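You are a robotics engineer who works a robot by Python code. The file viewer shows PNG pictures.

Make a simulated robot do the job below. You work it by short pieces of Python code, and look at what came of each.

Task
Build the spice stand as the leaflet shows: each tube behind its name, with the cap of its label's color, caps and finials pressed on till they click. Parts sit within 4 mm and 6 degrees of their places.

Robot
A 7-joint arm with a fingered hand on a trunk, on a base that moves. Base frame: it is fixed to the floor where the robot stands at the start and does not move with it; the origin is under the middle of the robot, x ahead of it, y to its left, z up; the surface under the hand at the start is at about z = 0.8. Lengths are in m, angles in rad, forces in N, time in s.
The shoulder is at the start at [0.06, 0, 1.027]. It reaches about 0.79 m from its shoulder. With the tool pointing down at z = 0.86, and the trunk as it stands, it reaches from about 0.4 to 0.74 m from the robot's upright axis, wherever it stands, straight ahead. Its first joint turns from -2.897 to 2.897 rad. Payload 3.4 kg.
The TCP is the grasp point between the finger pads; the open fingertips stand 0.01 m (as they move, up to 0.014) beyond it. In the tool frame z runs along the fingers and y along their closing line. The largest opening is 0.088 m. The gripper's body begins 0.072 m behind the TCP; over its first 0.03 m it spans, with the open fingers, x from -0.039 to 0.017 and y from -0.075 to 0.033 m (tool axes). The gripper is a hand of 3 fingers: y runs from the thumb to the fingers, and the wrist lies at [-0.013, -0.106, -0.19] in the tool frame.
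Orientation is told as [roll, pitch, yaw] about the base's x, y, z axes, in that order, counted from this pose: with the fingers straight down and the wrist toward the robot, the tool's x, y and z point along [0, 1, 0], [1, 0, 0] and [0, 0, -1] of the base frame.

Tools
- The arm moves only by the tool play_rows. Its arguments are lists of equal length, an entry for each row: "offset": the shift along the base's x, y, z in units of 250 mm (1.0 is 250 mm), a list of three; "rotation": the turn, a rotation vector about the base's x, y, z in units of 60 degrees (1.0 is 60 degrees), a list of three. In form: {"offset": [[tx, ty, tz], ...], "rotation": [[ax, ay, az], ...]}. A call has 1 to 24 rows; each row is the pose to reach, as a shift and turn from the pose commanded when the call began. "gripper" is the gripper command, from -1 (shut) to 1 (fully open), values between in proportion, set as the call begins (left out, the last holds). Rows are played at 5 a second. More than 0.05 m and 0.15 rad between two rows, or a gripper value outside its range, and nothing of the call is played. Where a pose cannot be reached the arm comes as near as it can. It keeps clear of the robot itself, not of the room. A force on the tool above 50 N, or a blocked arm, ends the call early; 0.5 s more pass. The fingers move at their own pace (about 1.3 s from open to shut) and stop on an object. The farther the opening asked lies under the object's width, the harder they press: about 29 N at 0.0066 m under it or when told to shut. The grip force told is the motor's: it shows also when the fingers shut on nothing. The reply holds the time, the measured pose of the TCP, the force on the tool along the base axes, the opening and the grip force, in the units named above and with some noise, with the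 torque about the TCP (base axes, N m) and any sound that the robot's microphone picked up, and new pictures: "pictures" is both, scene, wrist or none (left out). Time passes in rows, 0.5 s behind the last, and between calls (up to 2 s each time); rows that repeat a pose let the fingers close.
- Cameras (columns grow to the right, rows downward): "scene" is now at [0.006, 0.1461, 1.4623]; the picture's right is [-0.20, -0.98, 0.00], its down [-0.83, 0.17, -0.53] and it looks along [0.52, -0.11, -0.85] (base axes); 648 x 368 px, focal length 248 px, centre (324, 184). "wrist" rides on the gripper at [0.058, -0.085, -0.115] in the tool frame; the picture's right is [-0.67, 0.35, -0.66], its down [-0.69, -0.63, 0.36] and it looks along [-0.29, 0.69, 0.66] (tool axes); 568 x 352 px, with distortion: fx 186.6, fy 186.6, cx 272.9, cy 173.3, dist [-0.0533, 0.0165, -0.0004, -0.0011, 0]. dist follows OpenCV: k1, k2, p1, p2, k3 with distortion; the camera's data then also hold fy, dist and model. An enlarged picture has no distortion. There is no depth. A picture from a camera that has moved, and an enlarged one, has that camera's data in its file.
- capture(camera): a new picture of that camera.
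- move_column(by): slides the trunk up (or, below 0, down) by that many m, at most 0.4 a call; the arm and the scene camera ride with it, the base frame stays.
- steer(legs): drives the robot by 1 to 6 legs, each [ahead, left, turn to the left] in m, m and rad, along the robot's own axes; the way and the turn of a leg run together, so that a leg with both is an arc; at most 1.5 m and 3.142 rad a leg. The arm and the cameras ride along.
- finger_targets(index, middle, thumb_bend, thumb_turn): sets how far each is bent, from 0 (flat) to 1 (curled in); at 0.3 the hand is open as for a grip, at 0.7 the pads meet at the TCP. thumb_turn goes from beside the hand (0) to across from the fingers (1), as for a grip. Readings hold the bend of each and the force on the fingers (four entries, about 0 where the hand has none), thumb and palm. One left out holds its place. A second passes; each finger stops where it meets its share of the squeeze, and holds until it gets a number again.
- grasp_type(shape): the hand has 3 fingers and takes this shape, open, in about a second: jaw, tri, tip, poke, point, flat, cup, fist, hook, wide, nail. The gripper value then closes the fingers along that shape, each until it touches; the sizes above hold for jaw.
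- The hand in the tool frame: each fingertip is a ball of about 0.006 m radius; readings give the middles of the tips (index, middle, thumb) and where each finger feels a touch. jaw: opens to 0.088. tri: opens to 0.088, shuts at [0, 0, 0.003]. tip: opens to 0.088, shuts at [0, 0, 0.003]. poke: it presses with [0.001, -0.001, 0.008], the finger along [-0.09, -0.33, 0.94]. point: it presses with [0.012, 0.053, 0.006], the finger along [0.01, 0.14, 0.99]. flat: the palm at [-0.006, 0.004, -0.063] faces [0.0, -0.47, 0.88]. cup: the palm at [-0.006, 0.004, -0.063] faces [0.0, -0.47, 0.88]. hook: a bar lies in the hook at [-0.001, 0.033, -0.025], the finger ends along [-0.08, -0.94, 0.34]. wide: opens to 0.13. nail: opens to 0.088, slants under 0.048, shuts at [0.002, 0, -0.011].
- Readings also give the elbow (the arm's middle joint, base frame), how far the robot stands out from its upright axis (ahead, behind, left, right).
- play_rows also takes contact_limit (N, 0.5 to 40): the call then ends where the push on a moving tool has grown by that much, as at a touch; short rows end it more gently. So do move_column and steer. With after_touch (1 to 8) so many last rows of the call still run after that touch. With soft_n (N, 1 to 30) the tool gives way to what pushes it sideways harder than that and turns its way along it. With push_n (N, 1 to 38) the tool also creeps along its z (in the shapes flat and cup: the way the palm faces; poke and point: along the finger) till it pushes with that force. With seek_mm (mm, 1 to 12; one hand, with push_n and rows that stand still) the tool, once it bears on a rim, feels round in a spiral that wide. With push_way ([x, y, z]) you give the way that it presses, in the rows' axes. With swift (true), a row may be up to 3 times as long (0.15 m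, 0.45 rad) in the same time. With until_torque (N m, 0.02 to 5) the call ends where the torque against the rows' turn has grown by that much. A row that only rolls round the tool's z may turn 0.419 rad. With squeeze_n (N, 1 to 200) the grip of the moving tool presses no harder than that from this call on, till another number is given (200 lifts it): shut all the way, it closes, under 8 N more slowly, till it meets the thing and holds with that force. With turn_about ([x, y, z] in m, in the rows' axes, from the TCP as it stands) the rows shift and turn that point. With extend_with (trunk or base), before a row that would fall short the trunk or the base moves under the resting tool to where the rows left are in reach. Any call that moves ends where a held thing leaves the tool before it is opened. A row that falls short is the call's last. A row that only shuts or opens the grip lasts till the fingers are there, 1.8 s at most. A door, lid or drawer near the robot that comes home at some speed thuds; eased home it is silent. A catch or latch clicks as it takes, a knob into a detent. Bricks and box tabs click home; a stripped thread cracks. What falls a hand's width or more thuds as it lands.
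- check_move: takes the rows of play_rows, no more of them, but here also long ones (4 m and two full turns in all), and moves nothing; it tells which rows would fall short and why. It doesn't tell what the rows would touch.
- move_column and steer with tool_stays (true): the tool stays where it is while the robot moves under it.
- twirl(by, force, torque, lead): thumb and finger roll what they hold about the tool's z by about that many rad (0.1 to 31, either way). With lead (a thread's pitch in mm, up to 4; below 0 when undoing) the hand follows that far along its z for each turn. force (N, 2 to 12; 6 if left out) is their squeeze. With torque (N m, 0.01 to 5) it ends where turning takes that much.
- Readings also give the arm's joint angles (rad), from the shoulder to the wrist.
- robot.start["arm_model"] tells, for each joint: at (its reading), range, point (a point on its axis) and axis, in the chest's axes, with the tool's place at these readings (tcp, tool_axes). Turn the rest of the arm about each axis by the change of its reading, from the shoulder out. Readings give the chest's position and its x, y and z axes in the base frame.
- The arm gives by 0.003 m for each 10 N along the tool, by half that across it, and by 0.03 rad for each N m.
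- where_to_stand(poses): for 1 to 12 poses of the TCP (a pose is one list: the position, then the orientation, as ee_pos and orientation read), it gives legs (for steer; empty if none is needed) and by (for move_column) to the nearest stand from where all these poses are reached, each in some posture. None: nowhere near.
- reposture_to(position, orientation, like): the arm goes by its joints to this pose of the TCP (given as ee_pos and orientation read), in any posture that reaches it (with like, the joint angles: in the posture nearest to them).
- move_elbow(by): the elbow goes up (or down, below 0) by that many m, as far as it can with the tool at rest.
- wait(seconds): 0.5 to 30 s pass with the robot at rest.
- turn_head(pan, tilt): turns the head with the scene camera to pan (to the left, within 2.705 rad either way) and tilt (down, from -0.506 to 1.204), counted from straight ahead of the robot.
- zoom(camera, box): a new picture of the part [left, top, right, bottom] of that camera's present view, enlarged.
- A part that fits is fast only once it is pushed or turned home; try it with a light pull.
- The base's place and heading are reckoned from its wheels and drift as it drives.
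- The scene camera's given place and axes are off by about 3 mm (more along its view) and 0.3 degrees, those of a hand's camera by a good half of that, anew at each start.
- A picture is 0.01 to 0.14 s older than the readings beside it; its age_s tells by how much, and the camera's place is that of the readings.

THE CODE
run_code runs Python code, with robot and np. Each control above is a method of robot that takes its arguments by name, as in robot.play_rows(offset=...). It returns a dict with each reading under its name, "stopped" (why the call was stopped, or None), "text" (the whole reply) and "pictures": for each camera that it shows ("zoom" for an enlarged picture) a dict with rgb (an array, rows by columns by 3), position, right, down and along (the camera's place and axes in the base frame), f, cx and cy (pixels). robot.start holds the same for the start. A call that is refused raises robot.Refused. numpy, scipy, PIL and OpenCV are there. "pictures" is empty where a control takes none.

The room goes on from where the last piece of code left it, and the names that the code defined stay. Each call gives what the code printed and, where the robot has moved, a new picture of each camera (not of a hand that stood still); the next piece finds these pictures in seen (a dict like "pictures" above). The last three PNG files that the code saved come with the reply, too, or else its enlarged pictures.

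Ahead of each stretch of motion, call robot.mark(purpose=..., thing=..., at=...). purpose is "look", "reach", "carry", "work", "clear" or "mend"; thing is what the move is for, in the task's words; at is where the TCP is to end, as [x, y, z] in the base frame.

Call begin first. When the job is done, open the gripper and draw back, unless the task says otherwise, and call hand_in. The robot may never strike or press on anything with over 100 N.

Request:
begin()

```text
The code runs in /workdir/runs/start0.
t: 0.0
ee_pos: [0.3203, 0.4573, 1.03]
orientation: [0.001, -0.002, 0.002]
force: [0.6, 0.5, 0.7]
moment: [0.0, 0.02, -0.01]
finger_gap: 0.0872
finger_force: 0.0
shape: jaw
bend: [0.3, 0.3, 0.3, 0.97]
finger forces: [0.0, 0.0, 0.0, 0.0, 0.0, 0.0]
fingertips: [[0.0041, 0.0493, 0.0025], [-0.0088, 0.0504, 0.0031], [0.0002, -0.0507, 0.0012]]
joint angles: [1.182, -0.998, 1.656, 1.215, 0.56, 1.216, 0.789]
elbow: [0.0092, 0.215, 1.1669]
trunk travel left (down, up): [-0.5, 0.09]
robot x, y, heading: [0.0004, -0.0011, -0.002]
stands out: [0.384, 0.27, 0.535, 0.278]
chest position: [-0.0006, 0.002, 1.0254]
chest axes: [[1.0, 0.0, 0.0008], [0.0, 1.0, -0.0015], [-0.0008, 0.0015, 1.0]]
head pan, tilt: [-0.206, 1.018]
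at 0 s; pictures: scene, wrist
```

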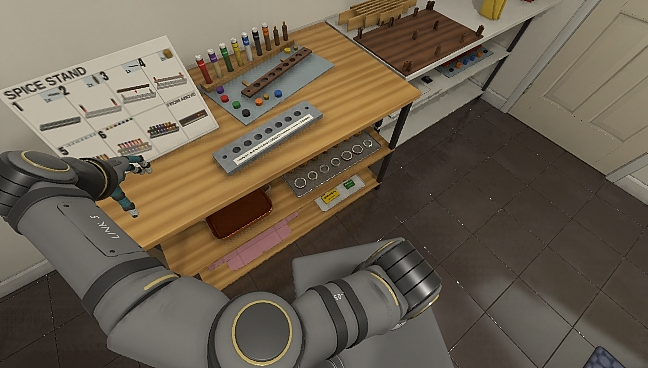

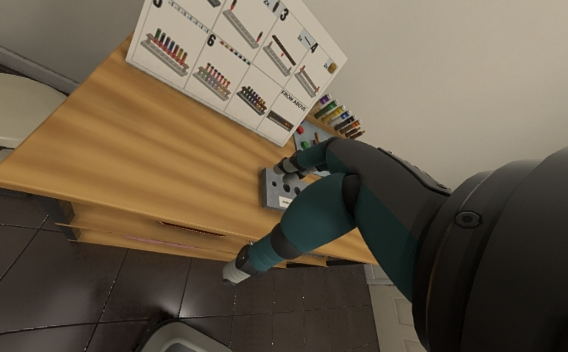

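```python
from PIL import Image
import json
print({k:v for k,v in robot.start.items() if k not in('pictures',)})
def sv(p,name):
    Image.fromarray(p['rgb']).save(name)
r=robot.zoom(camera='scene',box=[0,30,230,170]); print(r['pictures']['zoom']['rgb'].shape); sv(r['pictures']['zoom'],'a.png')
r=robot.zoom(camera='scene',box=[180,10,350,130]); sv(r['pictures']['zoom'],'b.png')
r=robot.zoom(camera='scene',box=[200,90,340,180]); sv(r['pictures']['zoom'],'c.png')
print({k:v for k,v in r['pictures']['zoom'].items() if k!='rgb'})
```

```text
{'stopped': None, 'text': 't: 0.0\nee_pos: [0.3203, 0.4573, 1.03]\norientation: [0.001, -0.002, 0.002]\nforce: [0.6, 0.5, 0.7]\nmoment: [0.0, 0.02, -0.01]\nfinger_gap: 0.0872\nfinger_force: 0.0\nshape: jaw\nbend: [0.3, 0.3, 0.3, 0.97]\nfinger forces: [0.0, 0.0, 0.0, 0.0, 0.0, 0.0]\nfingertips: [[0.0041, 0.0493, 0.0025], [-0.0088, 0.0504, 0.0031], [0.0002, -0.0507, 0.0012]]\njoint angles: [1.182, -0.998, 1.656, 1.215, 0.56, 1.216, 0.789]\nelbow: [0.0092, 0.215, 1.1669]\ntrunk travel left (down, up): [-0.5, 0.09]\nrobot x, y, heading: [0.0004, -0.0011, -0.002]\nstands out: [0.384, 0.27, 0.535, 0.278]\nchest position: [-0.0006, 0.002, 1.0254]\nchest axes: [[1.0, 0.0, 0.0008], [0.0, 1.0, -0.0015], [-0.0008, 0.0015, 1.0]]\nhead pan, tilt: [-0.206, 1.018]', 't': 0.0, 'ee_pos': [0.3203, 0.4573, 1.03], 'orientation': [0.001, -0.002, 0.002], 'force': [0.6, 0.5, 0.7], 'moment': [0.0, 0.02, -0.01], 'finger_gap': 0.0872, 'finger_force': 0.0, 'shape': 'jaw', 'bend': [0.3, 0.3, 0.3, 0.97], 'finger forces': [0.0, 0.0, 0.0, 0.0, 0.0, 0.0], 'fingertips': [[0.0041, 0.0493, 0.0025], [-0.0088, 0.0504, 0.0031], [0.0002, -0.0507, 0.0012]], 'joint angles': [1.182, -0.998, 1.656, 1.215, 0.56, 1.216, 0.789], 'elbow': [0.0092, 0.215, 1.1669], 'trunk travel left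 (down, up)': [-0.5, 0.09], 'robot x, y, heading': [0.0004, -0.0011, -0.002], 'stands out': [0.384, 0.27, 0.535, 0.278], 'chest position': [-0.0006, 0.002, 1.0254], 'chest axes': [[1.0, 0.0, 0.0008], [0.0, 1.0, -0.0015], [-0.0008, 0.0015, 1.0]], 'head pan, tilt': [-0.206, 1.018], 'arm_model': {'at': [1.18089, -0.9992, 1.65649, 1.21405, 0.56043, 1.21684, 0.78941], 'range': [[-2.86234, 2.86234], [-1.46608, 2.05949], [-2.56563, 2.56563], [0.03491, 2.56563], [-2.86234, 2.86234], [-2.00713, 2.00713], [-3.00197, 3.00197]], 'point': [[0.0607, -0.0013, -0.1532], [0.0608, -0.0015, 0.0003], [0.0359, 0.0592, 0.0427], [0.0087, 0.2153, 0.1391], [0.0607, 0.3014, 0.1695], [0.2161, 0.4422, 0.1952], [0.2582, 0.4424, 0.1393]], 'axis': [[-0.0008, 0.0015, -1.0], [0.925, 0.38, -0.0002], [-0.3192, 0.7771, 0.5424], [-0.2847, 0.4673, -0.837], [0.7355, 0.6664, 0.1219], [-0.5679, 0.7046, -0.4254], [0.6014, 0.0024, -0.799]], 'slides': [False, False, False, False, False, False, False], 'tcp': [0.3219, 0.4554, 0.0054], 'tool_axes': [[-0.0011, 1.0, 0.0022], [1.0, 0.0011, -0.0005], [-0.0005, 0.0022, -1.0]]}}
(368, 648, 3)
{'position': array([0.006 , 0.1461, 1.4623]), 'right': array([-0.204 , -0.979 ,  0.0013]), 'down': array([-0.8323,  0.1728, -0.5267]), 'along': array([ 0.5154, -0.1085, -0.85  ]), 'f': 1012.4, 'cx': 544.8, 'cy': 384.4, 'age_s': 0.048}
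at 0 s; pictures: a.png, b.png, c.png
```

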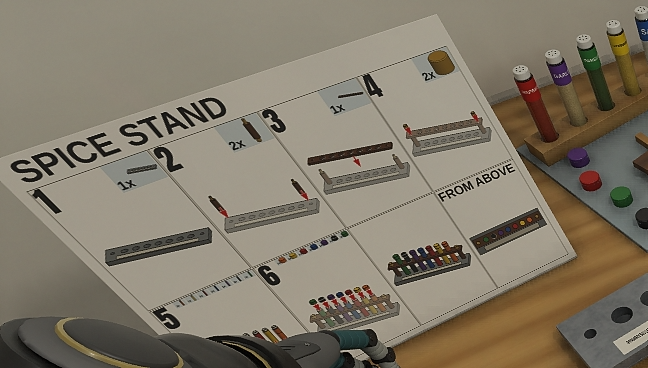

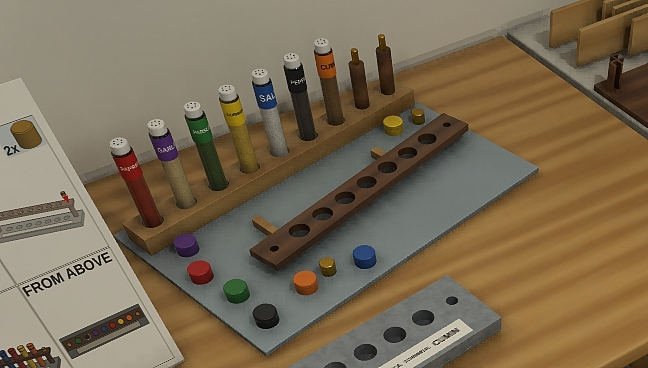

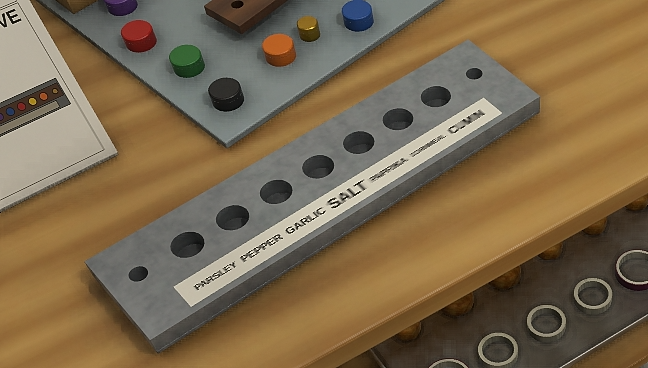

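```python
def Z(box,cam='scene'):
    return robot.zoom(camera=cam,box=box)['pictures']['zoom']
def up(p,s=2):
    im=Image.fromarray(p['rgb']); return im.resize((im.width*s,im.height*s),Image.LANCZOS)
up(Z([10,70,118,131])).save('a.png')
up(Z([95,40,203,101])).save('b.png')
up(Z([105,90,213,151])).save('c.png')
```

```text
at 0 s; pictures: a.png, b.png, c.png
```

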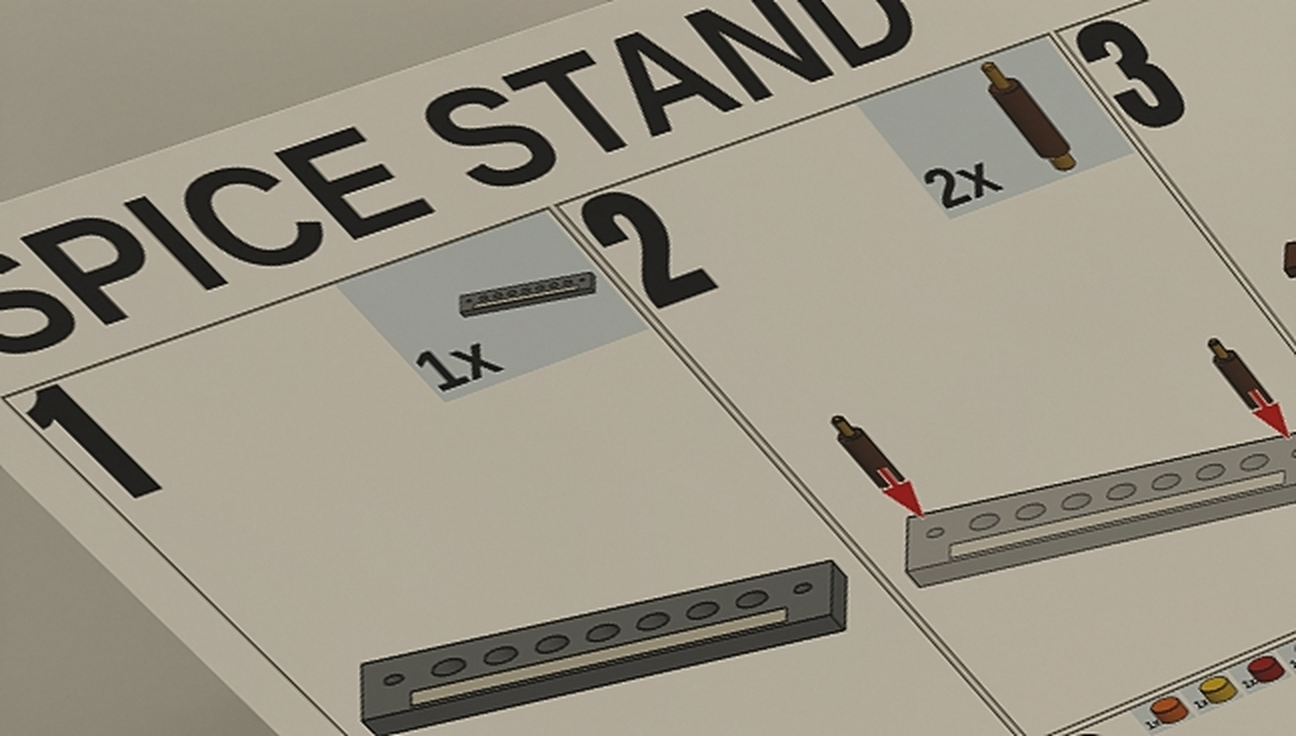

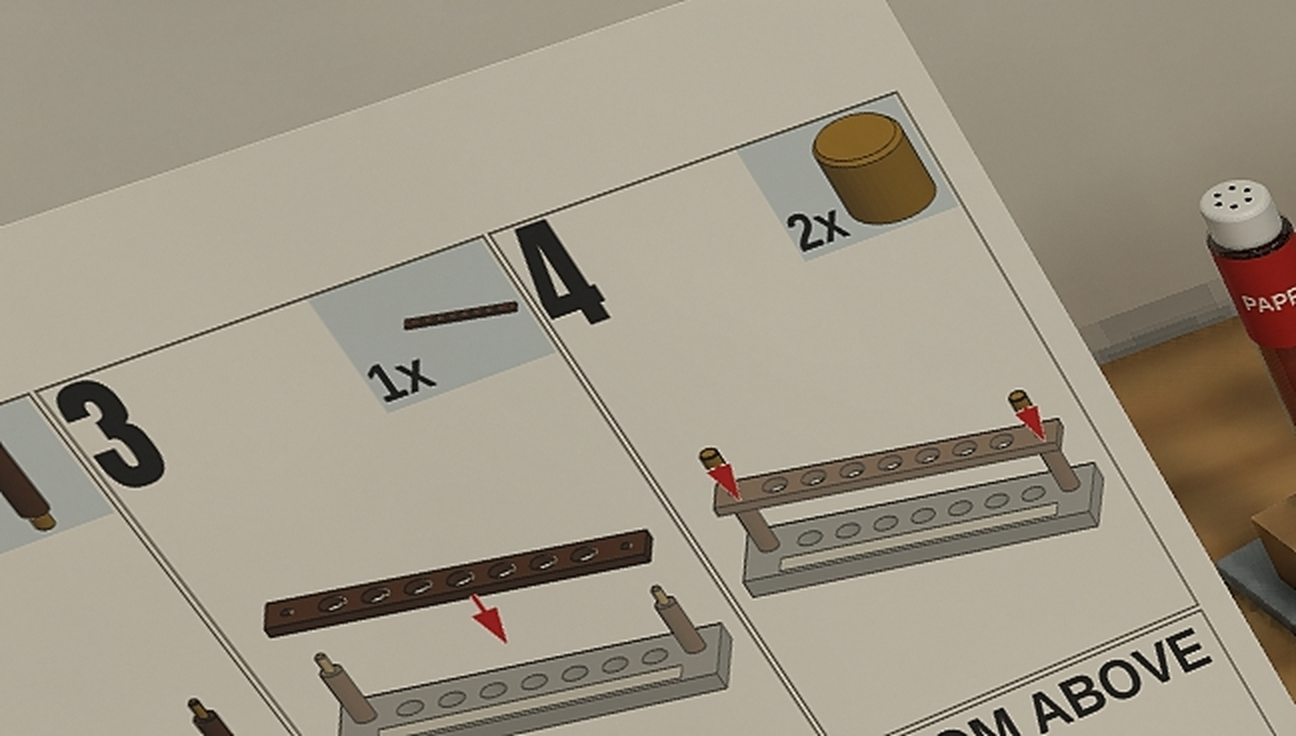

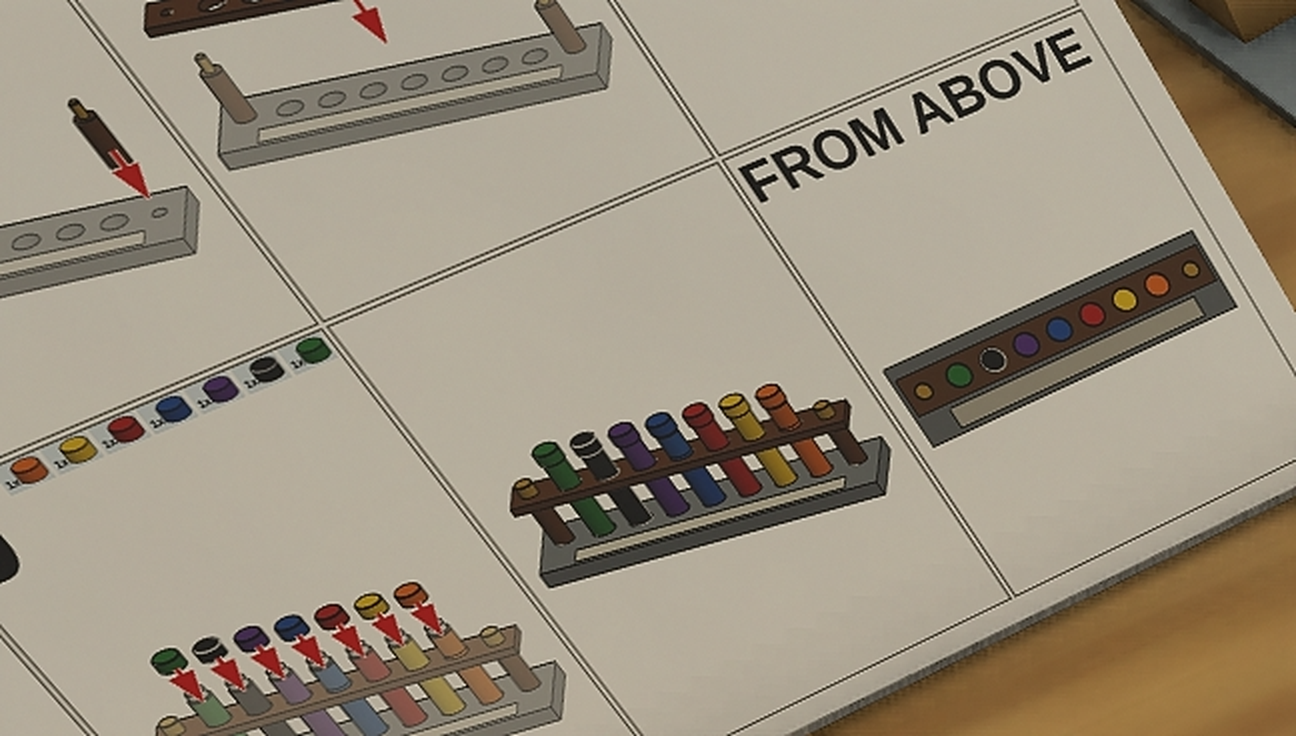

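```python
up(Z([188,15,296,85])).save('a.png')
up(Z([205,45,330,125])).save('b.png')
up(Z([215,105,323,175])).save('c.png')
```

```text
at 0 s; pictures: a.png, b.png, c.png
```

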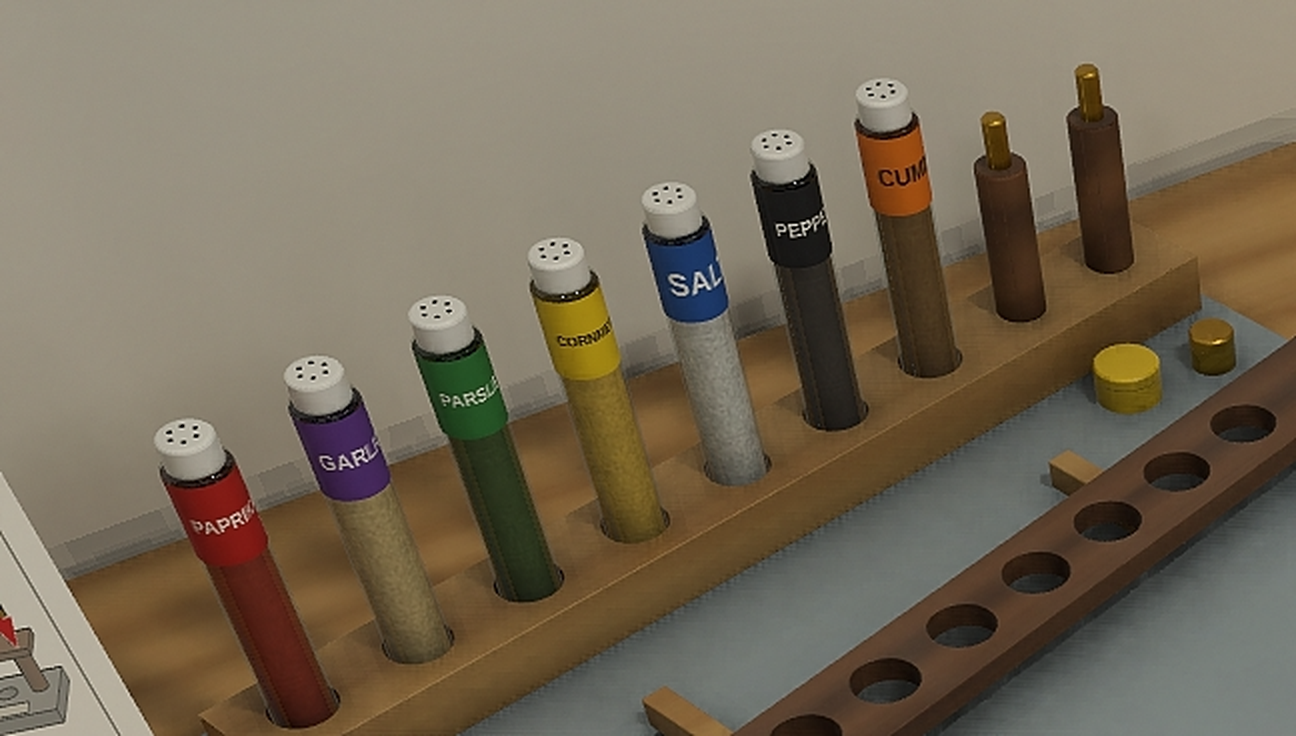

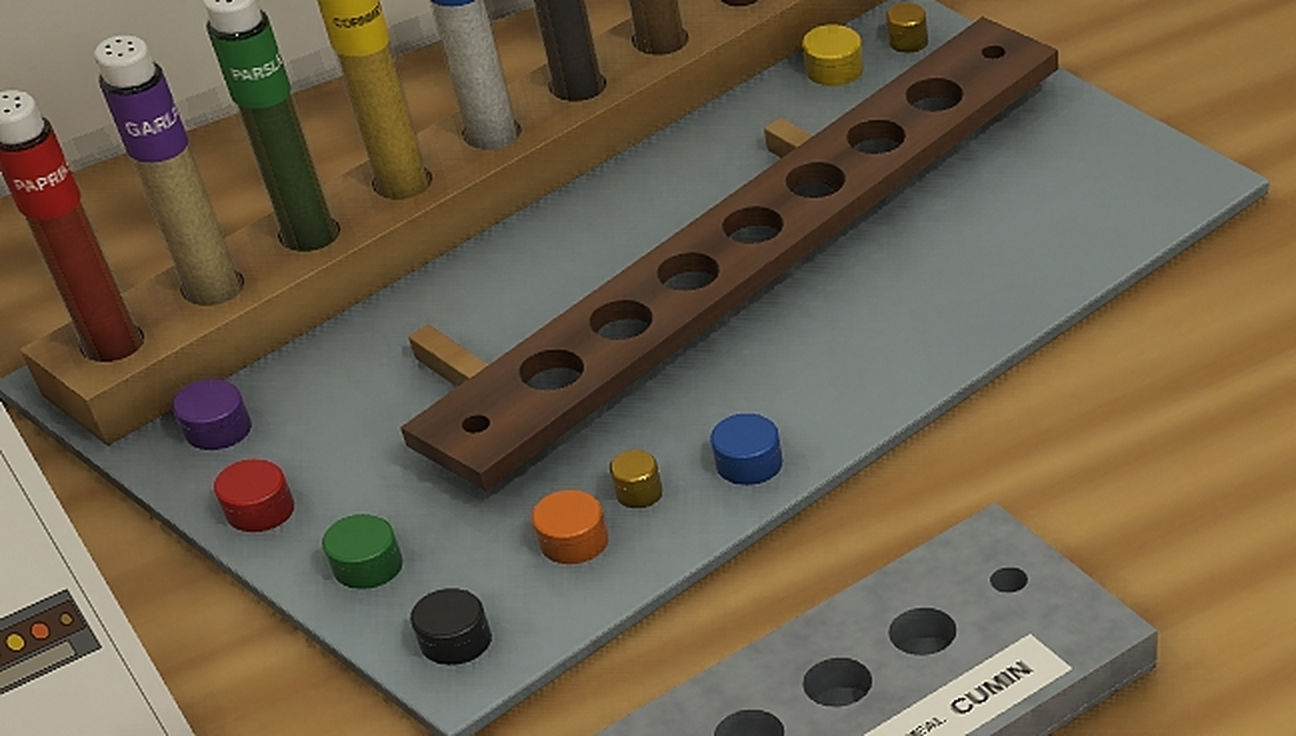

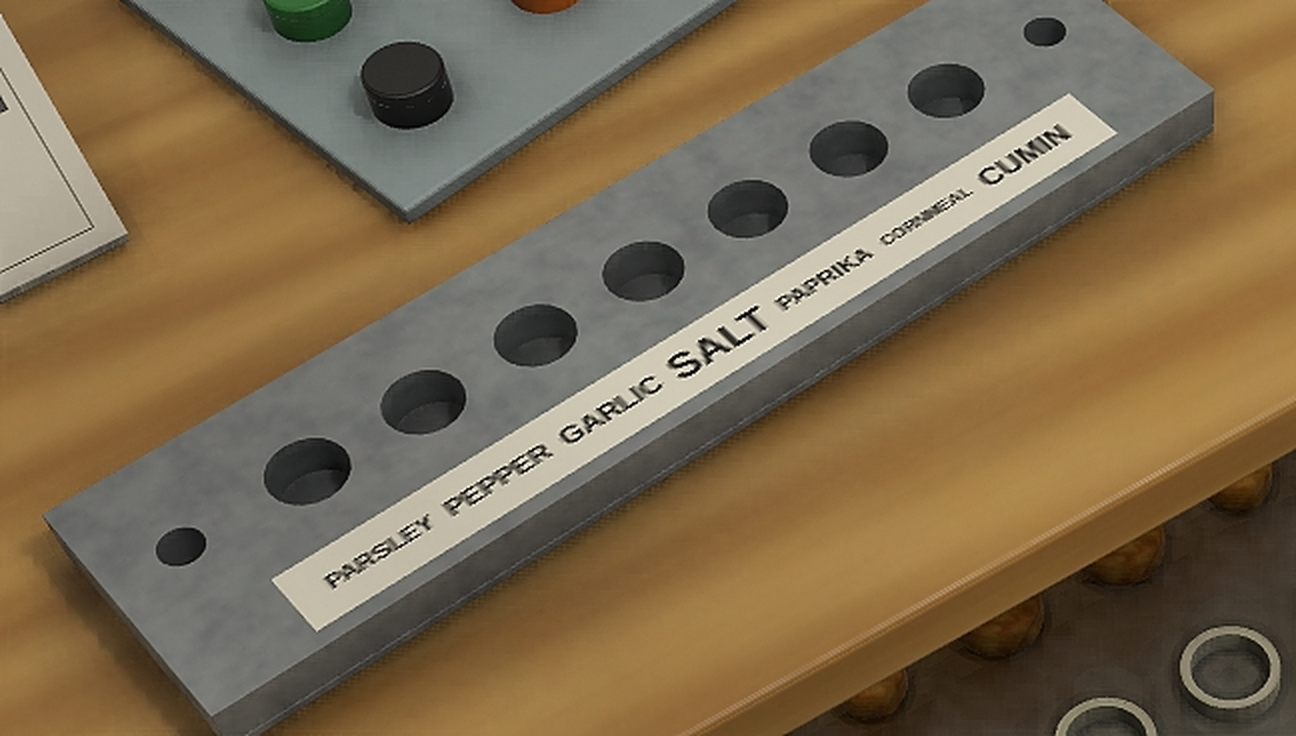

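```python
up(Z([125,0,315,118],'wrist')).save('a.png')
up(Z([245,80,385,215],'wrist')).save('b.png')
p=robot.capture(camera='wrist')['pictures']['wrist']; print({k:v for k,v in p.items() if k!='rgb'})
up(robot.capture(camera='scene')['pictures']['scene']).save('c.png')
```

```text
{'position': array([0.2348, 0.5159, 1.147 ]), 'right': array([ 0.3479, -0.6689,  0.6569]), 'down': array([-0.6279, -0.6865, -0.3666]), 'along': array([ 0.6962, -0.285 , -0.6589]), 'f': 186.6, 'cx': 272.9, 'cy': 173.3, 'fy': 186.6, 'dist': array([-0.0533,  0.0165, -0.0004, -0.0011,  0.    ]), 'model': 'radial', 'age_s': 0.018}
at 0 s; pictures: a.png, b.png, c.png
```

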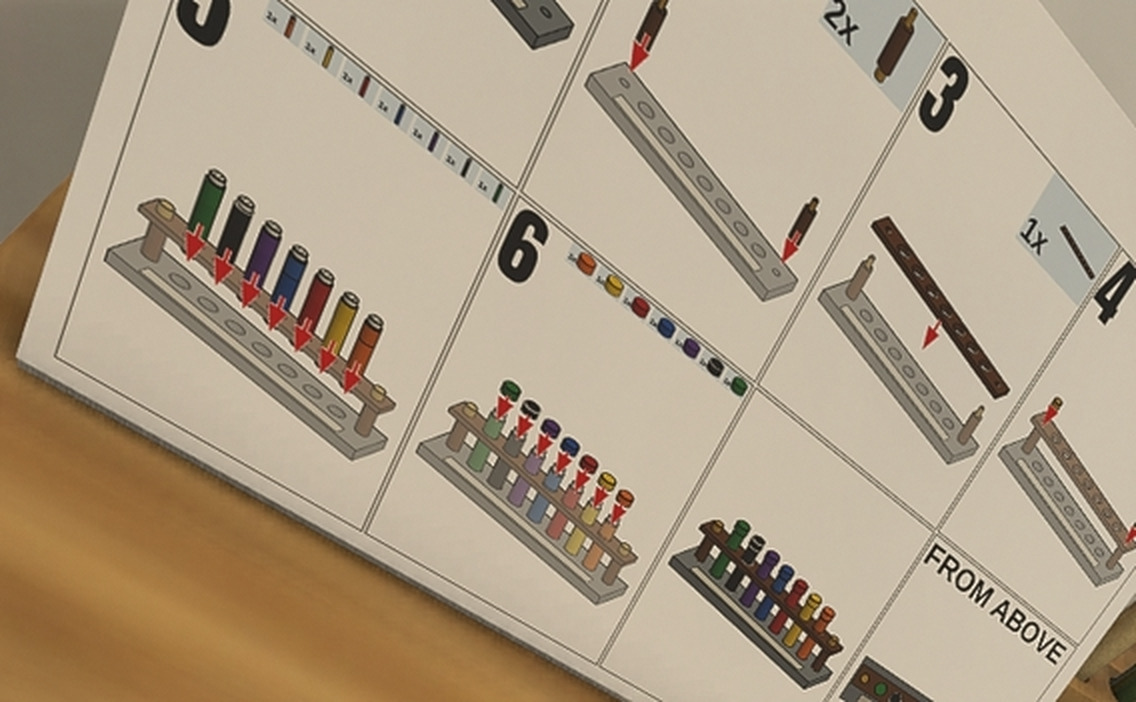

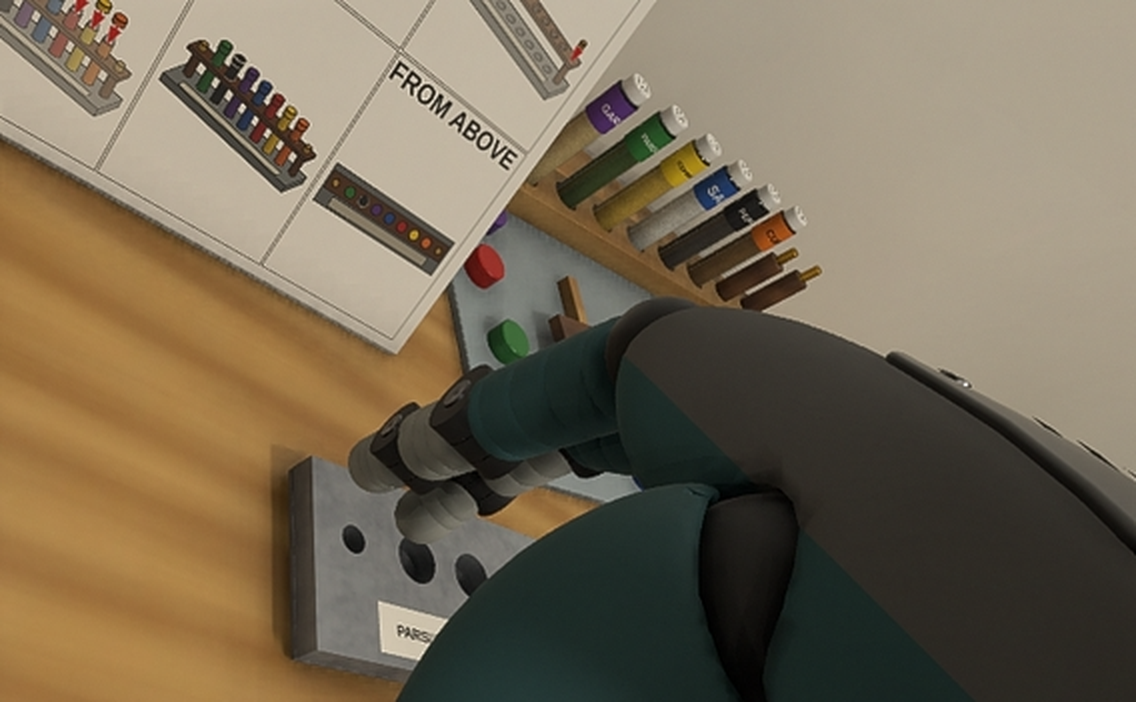

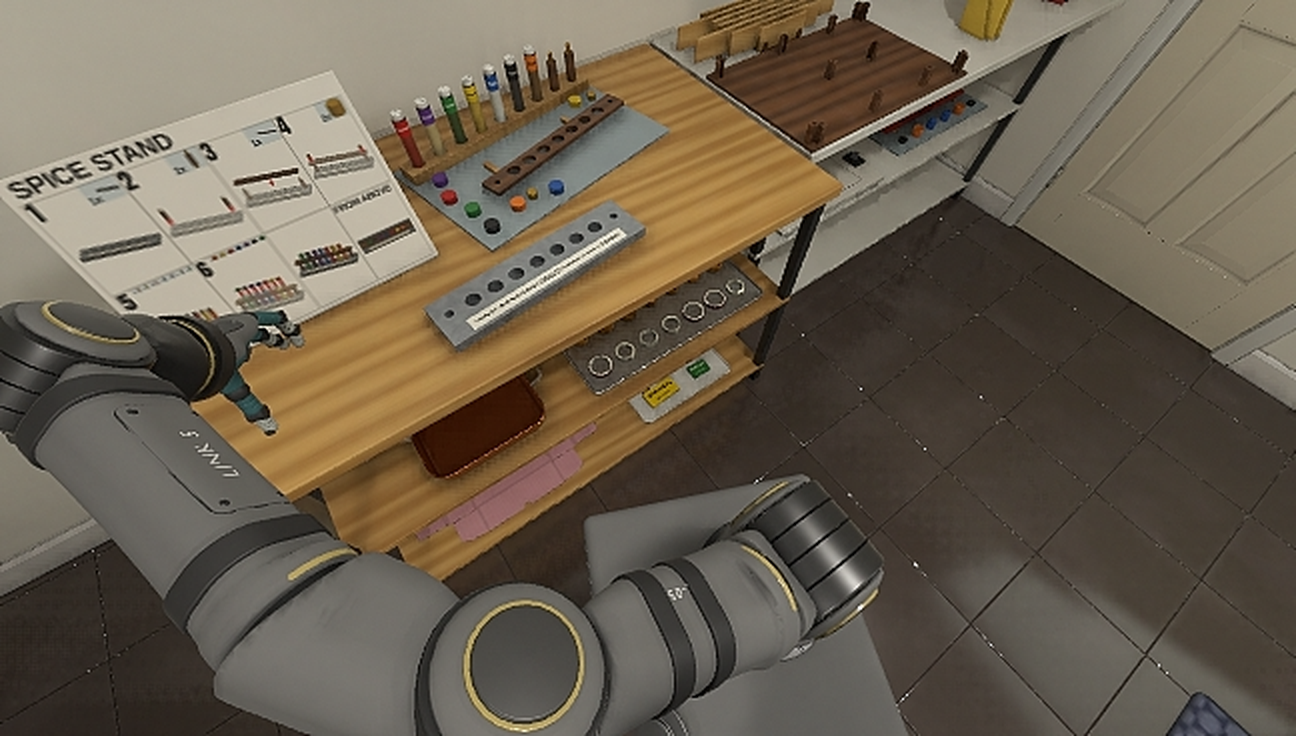

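```python
import cv2
from scipy.spatial.transform import Rotation as Rot
from scipy.optimize import least_squares
np.set_printoptions(precision=4,suppress=True,linewidth=160)
def ray(p,u,v):
    if 'dist' in p and p.get('dist') is not None and np.any(p['dist']):
        K=np.array([[p['f'],0,p['cx']],[0,p.get('fy',p['f']),p['cy']],[0,0,1]])
        x,y=cv2.undistortPoints(np.array([[[u,v]]],float),K,np.array(p['dist'],float))[0,0]
    else:
        x=(u-p['cx'])/p['f']; y=(v-p['cy'])/p['f']
    d=x*np.array(p['right'])+y*np.array(p['down'])+np.array(p['along'])
    return np.array(p['position'],float),d/np.linalg.norm(d)
def proj(p,X):
    X=np.atleast_2d(X)-np.array(p['position'])
    z=X@np.array(p['along']); x=X@np.array(p['right'])/z; y=X@np.array(p['down'])/z
    if 'dist' in p and p.get('dist') is not None and np.any(p['dist']):
        k1,k2,p1,p2,k3=p['dist']; r2=x*x+y*y; c=1+k1*r2+k2*r2*r2+k3*r2**3
        x,y=x*c+2*p1*x*y+p2*(r2+2*x*x), y*c+p1*(r2+2*y*y)+2*p2*x*y
    return np.stack([p['cx']+p['f']*x,p['cy']+p.get('fy',p['f'])*y],1)
def onz(p,u,v,z):
    o,d=ray(p,u,v); return o+d*(z-o[2])/d[2]
def tri(rays):
    A=np.zeros((3,3));b=np.zeros(3)
    for o,d in rays:
        M=np.eye(3)-np.outer(d,d);A+=M;b+=M@o
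    X=np.linalg.solve(A,b)
    return X,[round(float(np.linalg.norm(np.cross(X-o,d)))*1000,1) for o,d in rays]
def h(u): return (u+0.5)/2-0.5
S_t=Z([188,15,296,85]); S_m=Z([205,45,330,125]); S_b=Z([215,105,323,175]); W0=Z([245,80,385,215],'wrist')
for p in (S_t,S_m,S_b,W0): print({k:v for k,v in p.items() if k!='rgb'},p['rgb'].shape)
def T2(pa,a,pb,b): return tri([ray(pa,h(a[0]),h(a[1])),ray(pb,h(b[0]),h(b[1]))])
print('holeL',T2(S_b,(181,546),W0,(353,539)))
print('hole1',T2(S_b,(307,471),W0,(417,559)))
print('corner far L',T2(S_b,(43,516),W0,(312,456)))
print('corner near L',T2(S_b,(215,716),W0,(315,652)))
print('red',T2(S_m,(251,481),W0,(490,263)))
print('green',T2(S_m,(359,537),W0,(513,338)))
print('garlic',T2(S_t,(314,371),W0,(643,85)))
print('parsley',T2(S_t,(437,310),W0,(680,116)))
print('cumin',T2(S_t,(882,92),W0,(801,215)))
print('post1',T2(S_t,(992,117),W0,(795,253)))
print('post2',T2(S_t,(1086,69),W0,(820,269)))
```

```text
{'position': array([0.006 , 0.1461, 1.4623]), 'right': array([-0.204 , -0.979 ,  0.0013]), 'down': array([-0.8323,  0.1728, -0.5267]), 'along': array([ 0.5154, -0.1085, -0.85  ]), 'f': 1301.7, 'cx': 755.1, 'cy': 888.5, 'age_s': 0.048} (368, 648, 3)
{'position': array([0.006 , 0.1461, 1.4623]), 'right': array([-0.204 , -0.979 ,  0.0013]), 'down': array([-0.8323,  0.1728, -0.5267]), 'along': array([ 0.5154, -0.1085, -0.85  ]), 'f': 1138.9, 'cx': 583.9, 'cy': 639.4, 'age_s': 0.048} (368, 648, 3)
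{'position': array([0.006 , 0.1461, 1.4623]), 'right': array([-0.204 , -0.979 ,  0.0013]), 'down': array([-0.8323,  0.1728, -0.5267]), 'along': array([ 0.5154, -0.1085, -0.85  ]), 'f': 1301.7, 'cx': 613.1, 'cy': 415.3, 'age_s': 0.048} (368, 648, 3)
{'position': array([0.2348, 0.5159, 1.147 ]), 'right': array([ 0.3479, -0.6689,  0.6569]), 'down': array([-0.6279, -0.6865, -0.3666]), 'along': array([ 0.6962, -0.285 , -0.6589]), 'f': 472.6, 'cx': 173.3, 'cy': 242.9, 'age_s': 0.018} (351, 568, 3)
holeL (array([0.5557, 0.3589, 0.8246]), [3.0, 3.0])
hole1 (array([0.5779, 0.3201, 0.8254]), [2.7, 2.7])
corner far L (array([0.5773, 0.401 , 0.824 ]), [2.9, 2.9])
corner near L (array([0.4882, 0.3492, 0.8244]), [3.8, 3.8])
red (array([0.8585, 0.3614, 0.8209]), [2.6, 2.6])
green (array([0.814 , 0.3177, 0.8208]), [2.6, 2.6])
garlic (array([0.9822, 0.3747, 0.9399]), [0.5, 0.5])
parsley (array([1.0131, 0.3323, 0.94  ]), [0.6, 0.6])
cumin (array([1.1355, 0.1626, 0.9412]), [0.2, 0.2])
post1 (array([1.1656, 0.1204, 0.9125]), [1.1, 1.1])
post2 (array([1.1957, 0.0785, 0.9141]), [0.0, 0.0])
at 0 s; pictures: 016_zoom.png, 017_zoom.png, 018_zoom.png
```

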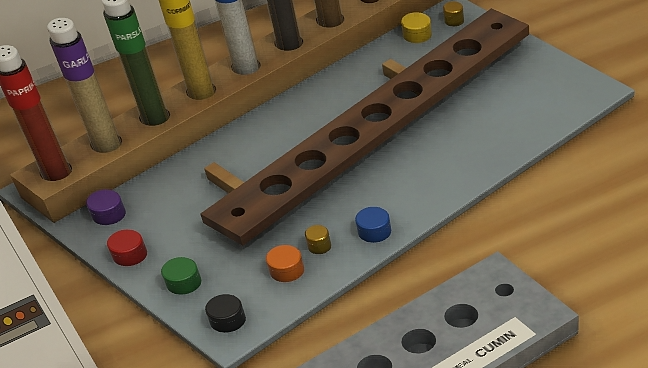

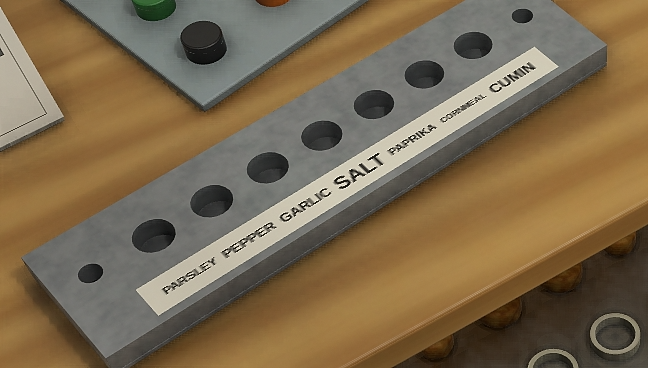

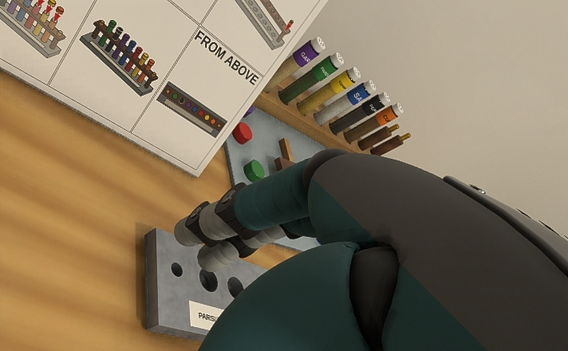

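```python
def P(p,u,v,z): return onz(p,h(u),h(v),z)
S0=robot.capture(camera='scene')['pictures']['scene']
L={}
for n,uv in dict(hL=(181,546),h1=(307,471),h2=(423,401),h3=(536,335),h4=(643,271),h5=(747,208),h6=(848,148),h7=(946,90),hR=(1045,31),cFL=(43,516),cNL=(215,716),cNR=(1213,92)).items(): L[n]=P(S_b,*uv,0.824)
for n,uv in dict(purple=(209,399),red=(251,481),green=(359,537),black=(448,611),orange=(567,513),blue=(745,435),yellow=(832,42),fin1=(633,465),fin2=(906,14)).items(): L[n]=P(S_m,*uv,0.820)
for n,uv in dict(rL=(476,424),r1=(551,369),r4=(752,224),r7=(934,94),rR=(993,52),rc1=(402,429),rc2=(482,474),rc3=(1058,51),rc4=(984,16)).items(): L[n]=P(S_m,*uv,0.826)
for n,uv in dict(paprika=(184,433),garlic=(314,371),parsley=(437,310),cornmeal=(555,251),salt=(668,195),pepper=(777,142),cumin=(882,92)).items(): L[n]=P(S_t,*uv,0.940)
L['p1']=P(S_t,992,117,0.913);L['p2']=P(S_t,1086,69,0.913)
for n,uv in dict(tNL=(290,492),tNR=(843,183),tFR=(650,42),leafR=(438,254)).items(): L[n]=P(S0,*uv,0.80)
for n,uv in dict(matNL=(452,733),matNR=(1268,183)).items(): L[n]=P(S_m,*uv,0.804)
d=L['tNR']-L['tNL']; th=np.arctan2(d[0],-d[1]); print('table heading',th,np.degrees(th))
d=L['hR']-L['hL']; print('base heading',np.degrees(np.arctan2(d[0],-d[1])),np.linalg.norm(d))
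d=L['rR']-L['rL']; print('rail heading',np.degrees(np.arctan2(d[0],-d[1])),np.linalg.norm(d))
d=L['p2']-L['paprika']; print('rack heading',np.degrees(np.arctan2(d[0],-d[1])),np.linalg.norm(d[:2]))
Rt=Rot.from_euler('z',th).as_matrix()
for n,x in L.items(): print(n,x,Rt.T@x)
```

```text
table heading 0.42404553007749446 24.29601919482824
base heading 30.09608096723208 0.3473349361872048
rail heading 41.540063857761886 0.3512759551509397
rack heading 35.80724629666747 0.41867355148231467
hL [0.5603 0.3601 0.824 ] [0.6588 0.0977 0.824 ]
h1 [0.5827 0.3213 0.824 ] [0.6633 0.0531 0.824 ]
h2 [0.6046 0.2842 0.824 ] [0.668  0.0103 0.824 ]
h3 [0.6257 0.2468 0.824 ] [ 0.6718 -0.0325  0.824 ]
h4 [0.6471 0.21   0.824 ] [ 0.6762 -0.0748  0.824 ]
h5 [0.669 0.173 0.824] [ 0.6809 -0.1176  0.824 ]
h6 [0.6904 0.1359 0.824 ] [ 0.6852 -0.1603  0.824 ]
h7 [0.7119 0.0986 0.824 ] [ 0.6894 -0.2031  0.824 ]
hR [0.7345 0.0596 0.824 ] [ 0.6939 -0.2479  0.824 ]
cFL [0.5811 0.4022 0.824 ] [0.6951 0.1275 0.824 ]
cNL [0.4933 0.35   0.824 ] [0.5936 0.1161 0.824 ]
cNR [0.6919 0.0072 0.824 ] [ 0.6336 -0.2781  0.824 ]
purple [0.9223 0.3814 0.82  ] [ 0.9975 -0.0318  0.82  ]
red [0.8637 0.3633 0.82  ] [ 0.9367 -0.0242  0.82  ]
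green [0.8189 0.3193 0.82  ] [ 0.8777 -0.0459  0.82  ]
black [0.7667 0.2849 0.82  ] [ 0.816  -0.0558  0.82  ]
orange [0.8163 0.2337 0.82  ] [ 0.8402 -0.1229  0.82  ]
blue [0.8511 0.1553 0.82  ] [ 0.8396 -0.2086  0.82  ]
yellow [1.1419 0.0803 0.82  ] [ 1.0738 -0.3967  0.82  ]
fin1 [0.8412 0.2041 0.82  ] [ 0.8507 -0.1601  0.82  ]
fin2 [1.1594 0.0404 0.82  ] [ 1.0733 -0.4402  0.82  ]
rL [0.8737 0.2672 0.826 ] [ 0.9062 -0.116   0.826 ]
r1 [0.9043 0.2334 0.826 ] [ 0.9202 -0.1594  0.826 ]
r4 [0.9908 0.136  0.826 ] [ 0.959  -0.2837  0.826 ]
r7 [1.0769 0.0382 0.826 ] [ 0.9972 -0.4083  0.826 ]
rR [1.1066 0.0042 0.826 ] [ 1.0103 -0.4515  0.826 ]
rc1 [0.8767 0.2983 0.826 ] [ 0.9218 -0.0889  0.826 ]
rc2 [0.8406 0.2662 0.826 ] [ 0.8756 -0.1032  0.826 ]
rc3 [ 1.101  -0.0273  0.826 ] [ 0.9922 -0.4779  0.826 ]
rc4 [1.1389 0.0034 0.826 ] [ 1.0395 -0.4655  0.826 ]
paprika [0.953  0.4179 0.94  ] [ 1.0406 -0.0112  0.94  ]
garlic [0.983  0.3751 0.94  ] [ 1.0503 -0.0626  0.94  ]
parsley [1.0142 0.3328 0.94  ] [ 1.0613 -0.114   0.94  ]
cornmeal [1.0458 0.2903 0.94  ] [ 1.0726 -0.1657  0.94  ]
salt [1.077  0.2479 0.94  ] [ 1.0836 -0.2172  0.94  ]
pepper [1.1077 0.2053 0.94  ] [ 1.094  -0.2687  0.94  ]
cumin [1.1376 0.1626 0.94  ] [ 1.1038 -0.3199  0.94  ]
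p1 [1.1668 0.1208 0.913 ] [ 1.1132 -0.37    0.913 ]
p2 [1.198  0.0784 0.913 ] [ 1.1241 -0.4215  0.913 ]
tNL [0.3131 0.5799 0.8   ] [0.524  0.3997 0.8   ]
tNR [ 0.7646 -0.4203  0.8   ] [ 0.524  -0.6977  0.8   ]
tFR [ 1.4071 -0.1508  0.8   ] [ 1.2204 -0.7164  0.8   ]
leafR [0.7281 0.3894 0.8   ] [0.8238 0.0553 0.8   ]
matNL [0.7144 0.2897 0.804 ] [ 0.7703 -0.0299  0.804 ]
matNR [ 1.0071 -0.1127  0.804 ] [ 0.8715 -0.5171  0.804 ]
at 0 s; pictures: none, as the robot has not moved
```

```python
up(Z([270,90,430,230])).save('a.png')
up(Z([100,180,340,320])).save('b.png')
for n,uv,z in [('legfoot',(757,377),0.0),('basecorner',(585,520),0.3),('basecorner',(585,520),0.2),('basecorner',(585,520),0.4)]:
    x=P(S0,*uv,z); print(n,x,Rt.T@x)
def ori(pitch,yaw,roll=0): return [roll,pitch,yaw]
for pit in (0,-0.3,-0.6,-0.9):
    for nm in ('p2','paprika'):
        r=robot.where_to_stand(poses=[list(L[nm]-[0,0,0.03])+[0,pit,th]])
        print(pit,nm,r['text'] if isinstance(r,dict) else r)
```

```text
legfoot [ 0.7832 -0.3989  0.    ] [ 0.5497 -0.6858  0.    ]
basecorner [0.3358 0.2264 0.3   ] [0.3992 0.0682 0.3   ]
basecorner [0.3641 0.2334 0.2   ] [0.4279 0.0629 0.2   ]
basecorner [0.3074 0.2195 0.4   ] [0.3705 0.0736 0.4   ]
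0 p2 legs: None
by: None
0 paprika legs: None
by: None
-0.3 p2 legs: None
by: None
-0.3 paprika legs: None
by: None
-0.6 p2 legs: None
by: None
-0.6 paprika legs: None
by: None
-0.9 p2 legs: None
by: None
-0.9 paprika legs: [[0.225, 0.075, 0.0], [0.0, 0.0, 0.262]]
by: -0.1
at 0 s; pictures: scene, wrist, a.png, b.png
```

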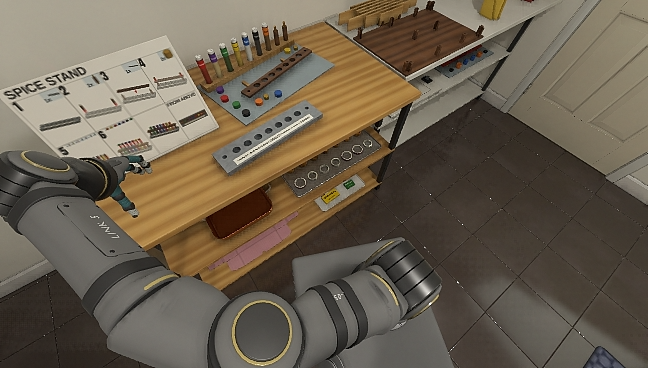

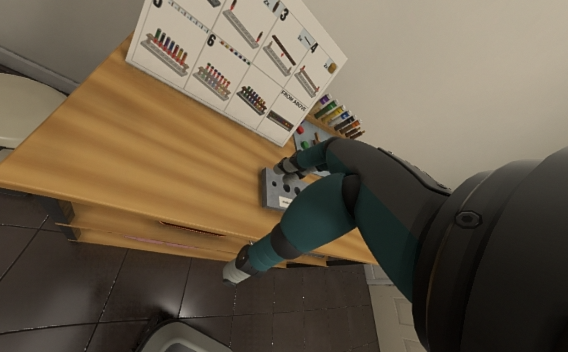

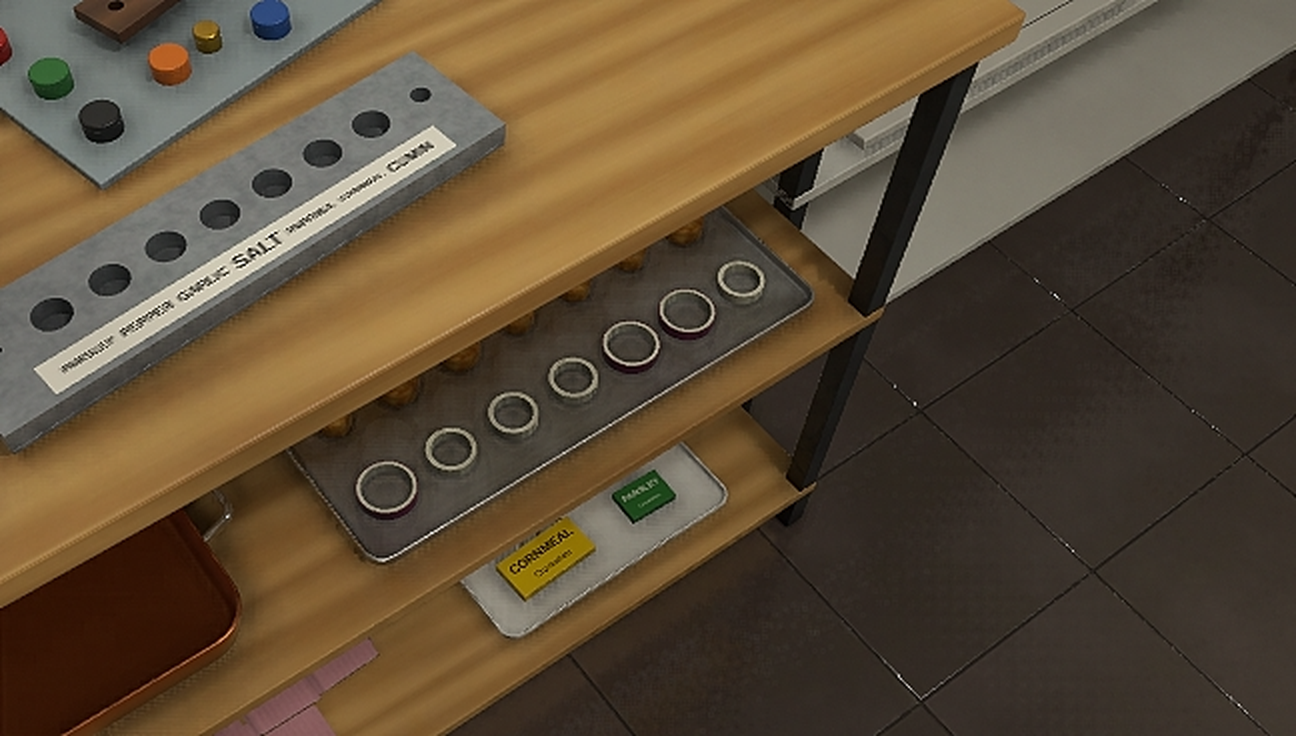

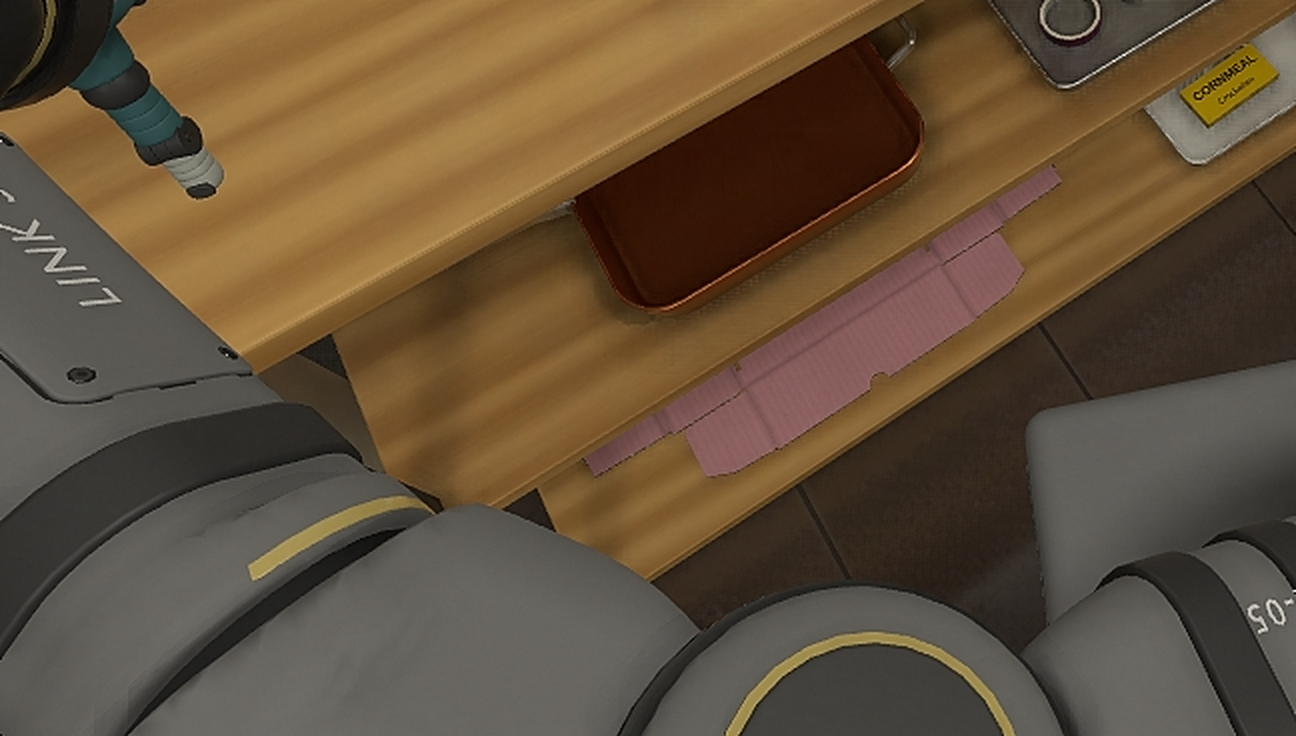

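```python
Wb=Z([60,220,300,352],'wrist'); up(Wb).save('a.png'); print({k:v for k,v in Wb.items() if k!='rgb'})
for pit in (-0.9,-1.1,-1.3,-1.5):
    for nm in ('p2','p1','cumin','salt','paprika'):
        r=robot.where_to_stand(poses=[list(L[nm]-[0,0,0.03])+[0,pit,th]])
        print(pit,nm,r['text'].replace('\n',' '))
for nm in ('black','blue','red','r4','purple','yellow','fin2'):
    r=robot.where_to_stand(poses=[list(L[nm])+[0,0,th]])
    print(0,nm,r['text'].replace('\n',' '))
```

```text
{'position': array([0.2348, 0.5159, 1.147 ]), 'right': array([ 0.3479, -0.6689,  0.6569]), 'down': array([-0.6279, -0.6865, -0.3666]), 'along': array([ 0.6962, -0.285 , -0.6589]), 'f': 424.2, 'cx': 503.4, 'cy': -77.5, 'age_s': 0.018}
-0.9 p2 legs: None by: None
-0.9 p1 legs: None by: None
-0.9 cumin legs: None by: None
-0.9 salt legs: None by: None
-0.9 paprika legs: [[0.225, 0.075, 0.0], [0.0, 0.0, 0.262]] by: -0.1
-1.1 p2 legs: None by: None
-1.1 p1 legs: None by: None
-1.1 cumin legs: None by: None
-1.1 salt legs: None by: None
-1.1 paprika legs: [[0.225, 0.075, 0.0], [0.0, 0.0, 0.262]] by: -0.1
-1.3 p2 legs: None by: None
-1.3 p1 legs: None by: None
-1.3 cumin legs: None by: None
-1.3 salt legs: None by: None
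-1.3 paprika legs: [[0.225, 0.075, 0.0], [0.0, 0.0, 0.262]] by: -0.1
-1.5 p2 legs: None by: None
-1.5 p1 legs: None by: None
-1.5 cumin legs: None by: None
-1.5 salt legs: None by: None
-1.5 paprika legs: None by: None
0 black legs: [[0.225, 0.0, 0.0], [0.0, 0.0, 0.262]] by: 0.0
0 blue legs: [[0.3, -0.15, 0.0], [0.0, 0.0, 0.262]] by: 0.0
0 red legs: [[0.225, 0.075, 0.0], [0.0, 0.0, 0.262]] by: 0.0
0 r4 legs: None by: None
0 purple legs: None by: None
0 yellow legs: None by: None
0 fin2 legs: None by: None
at 0 s; pictures: scene, wrist, a.png
```

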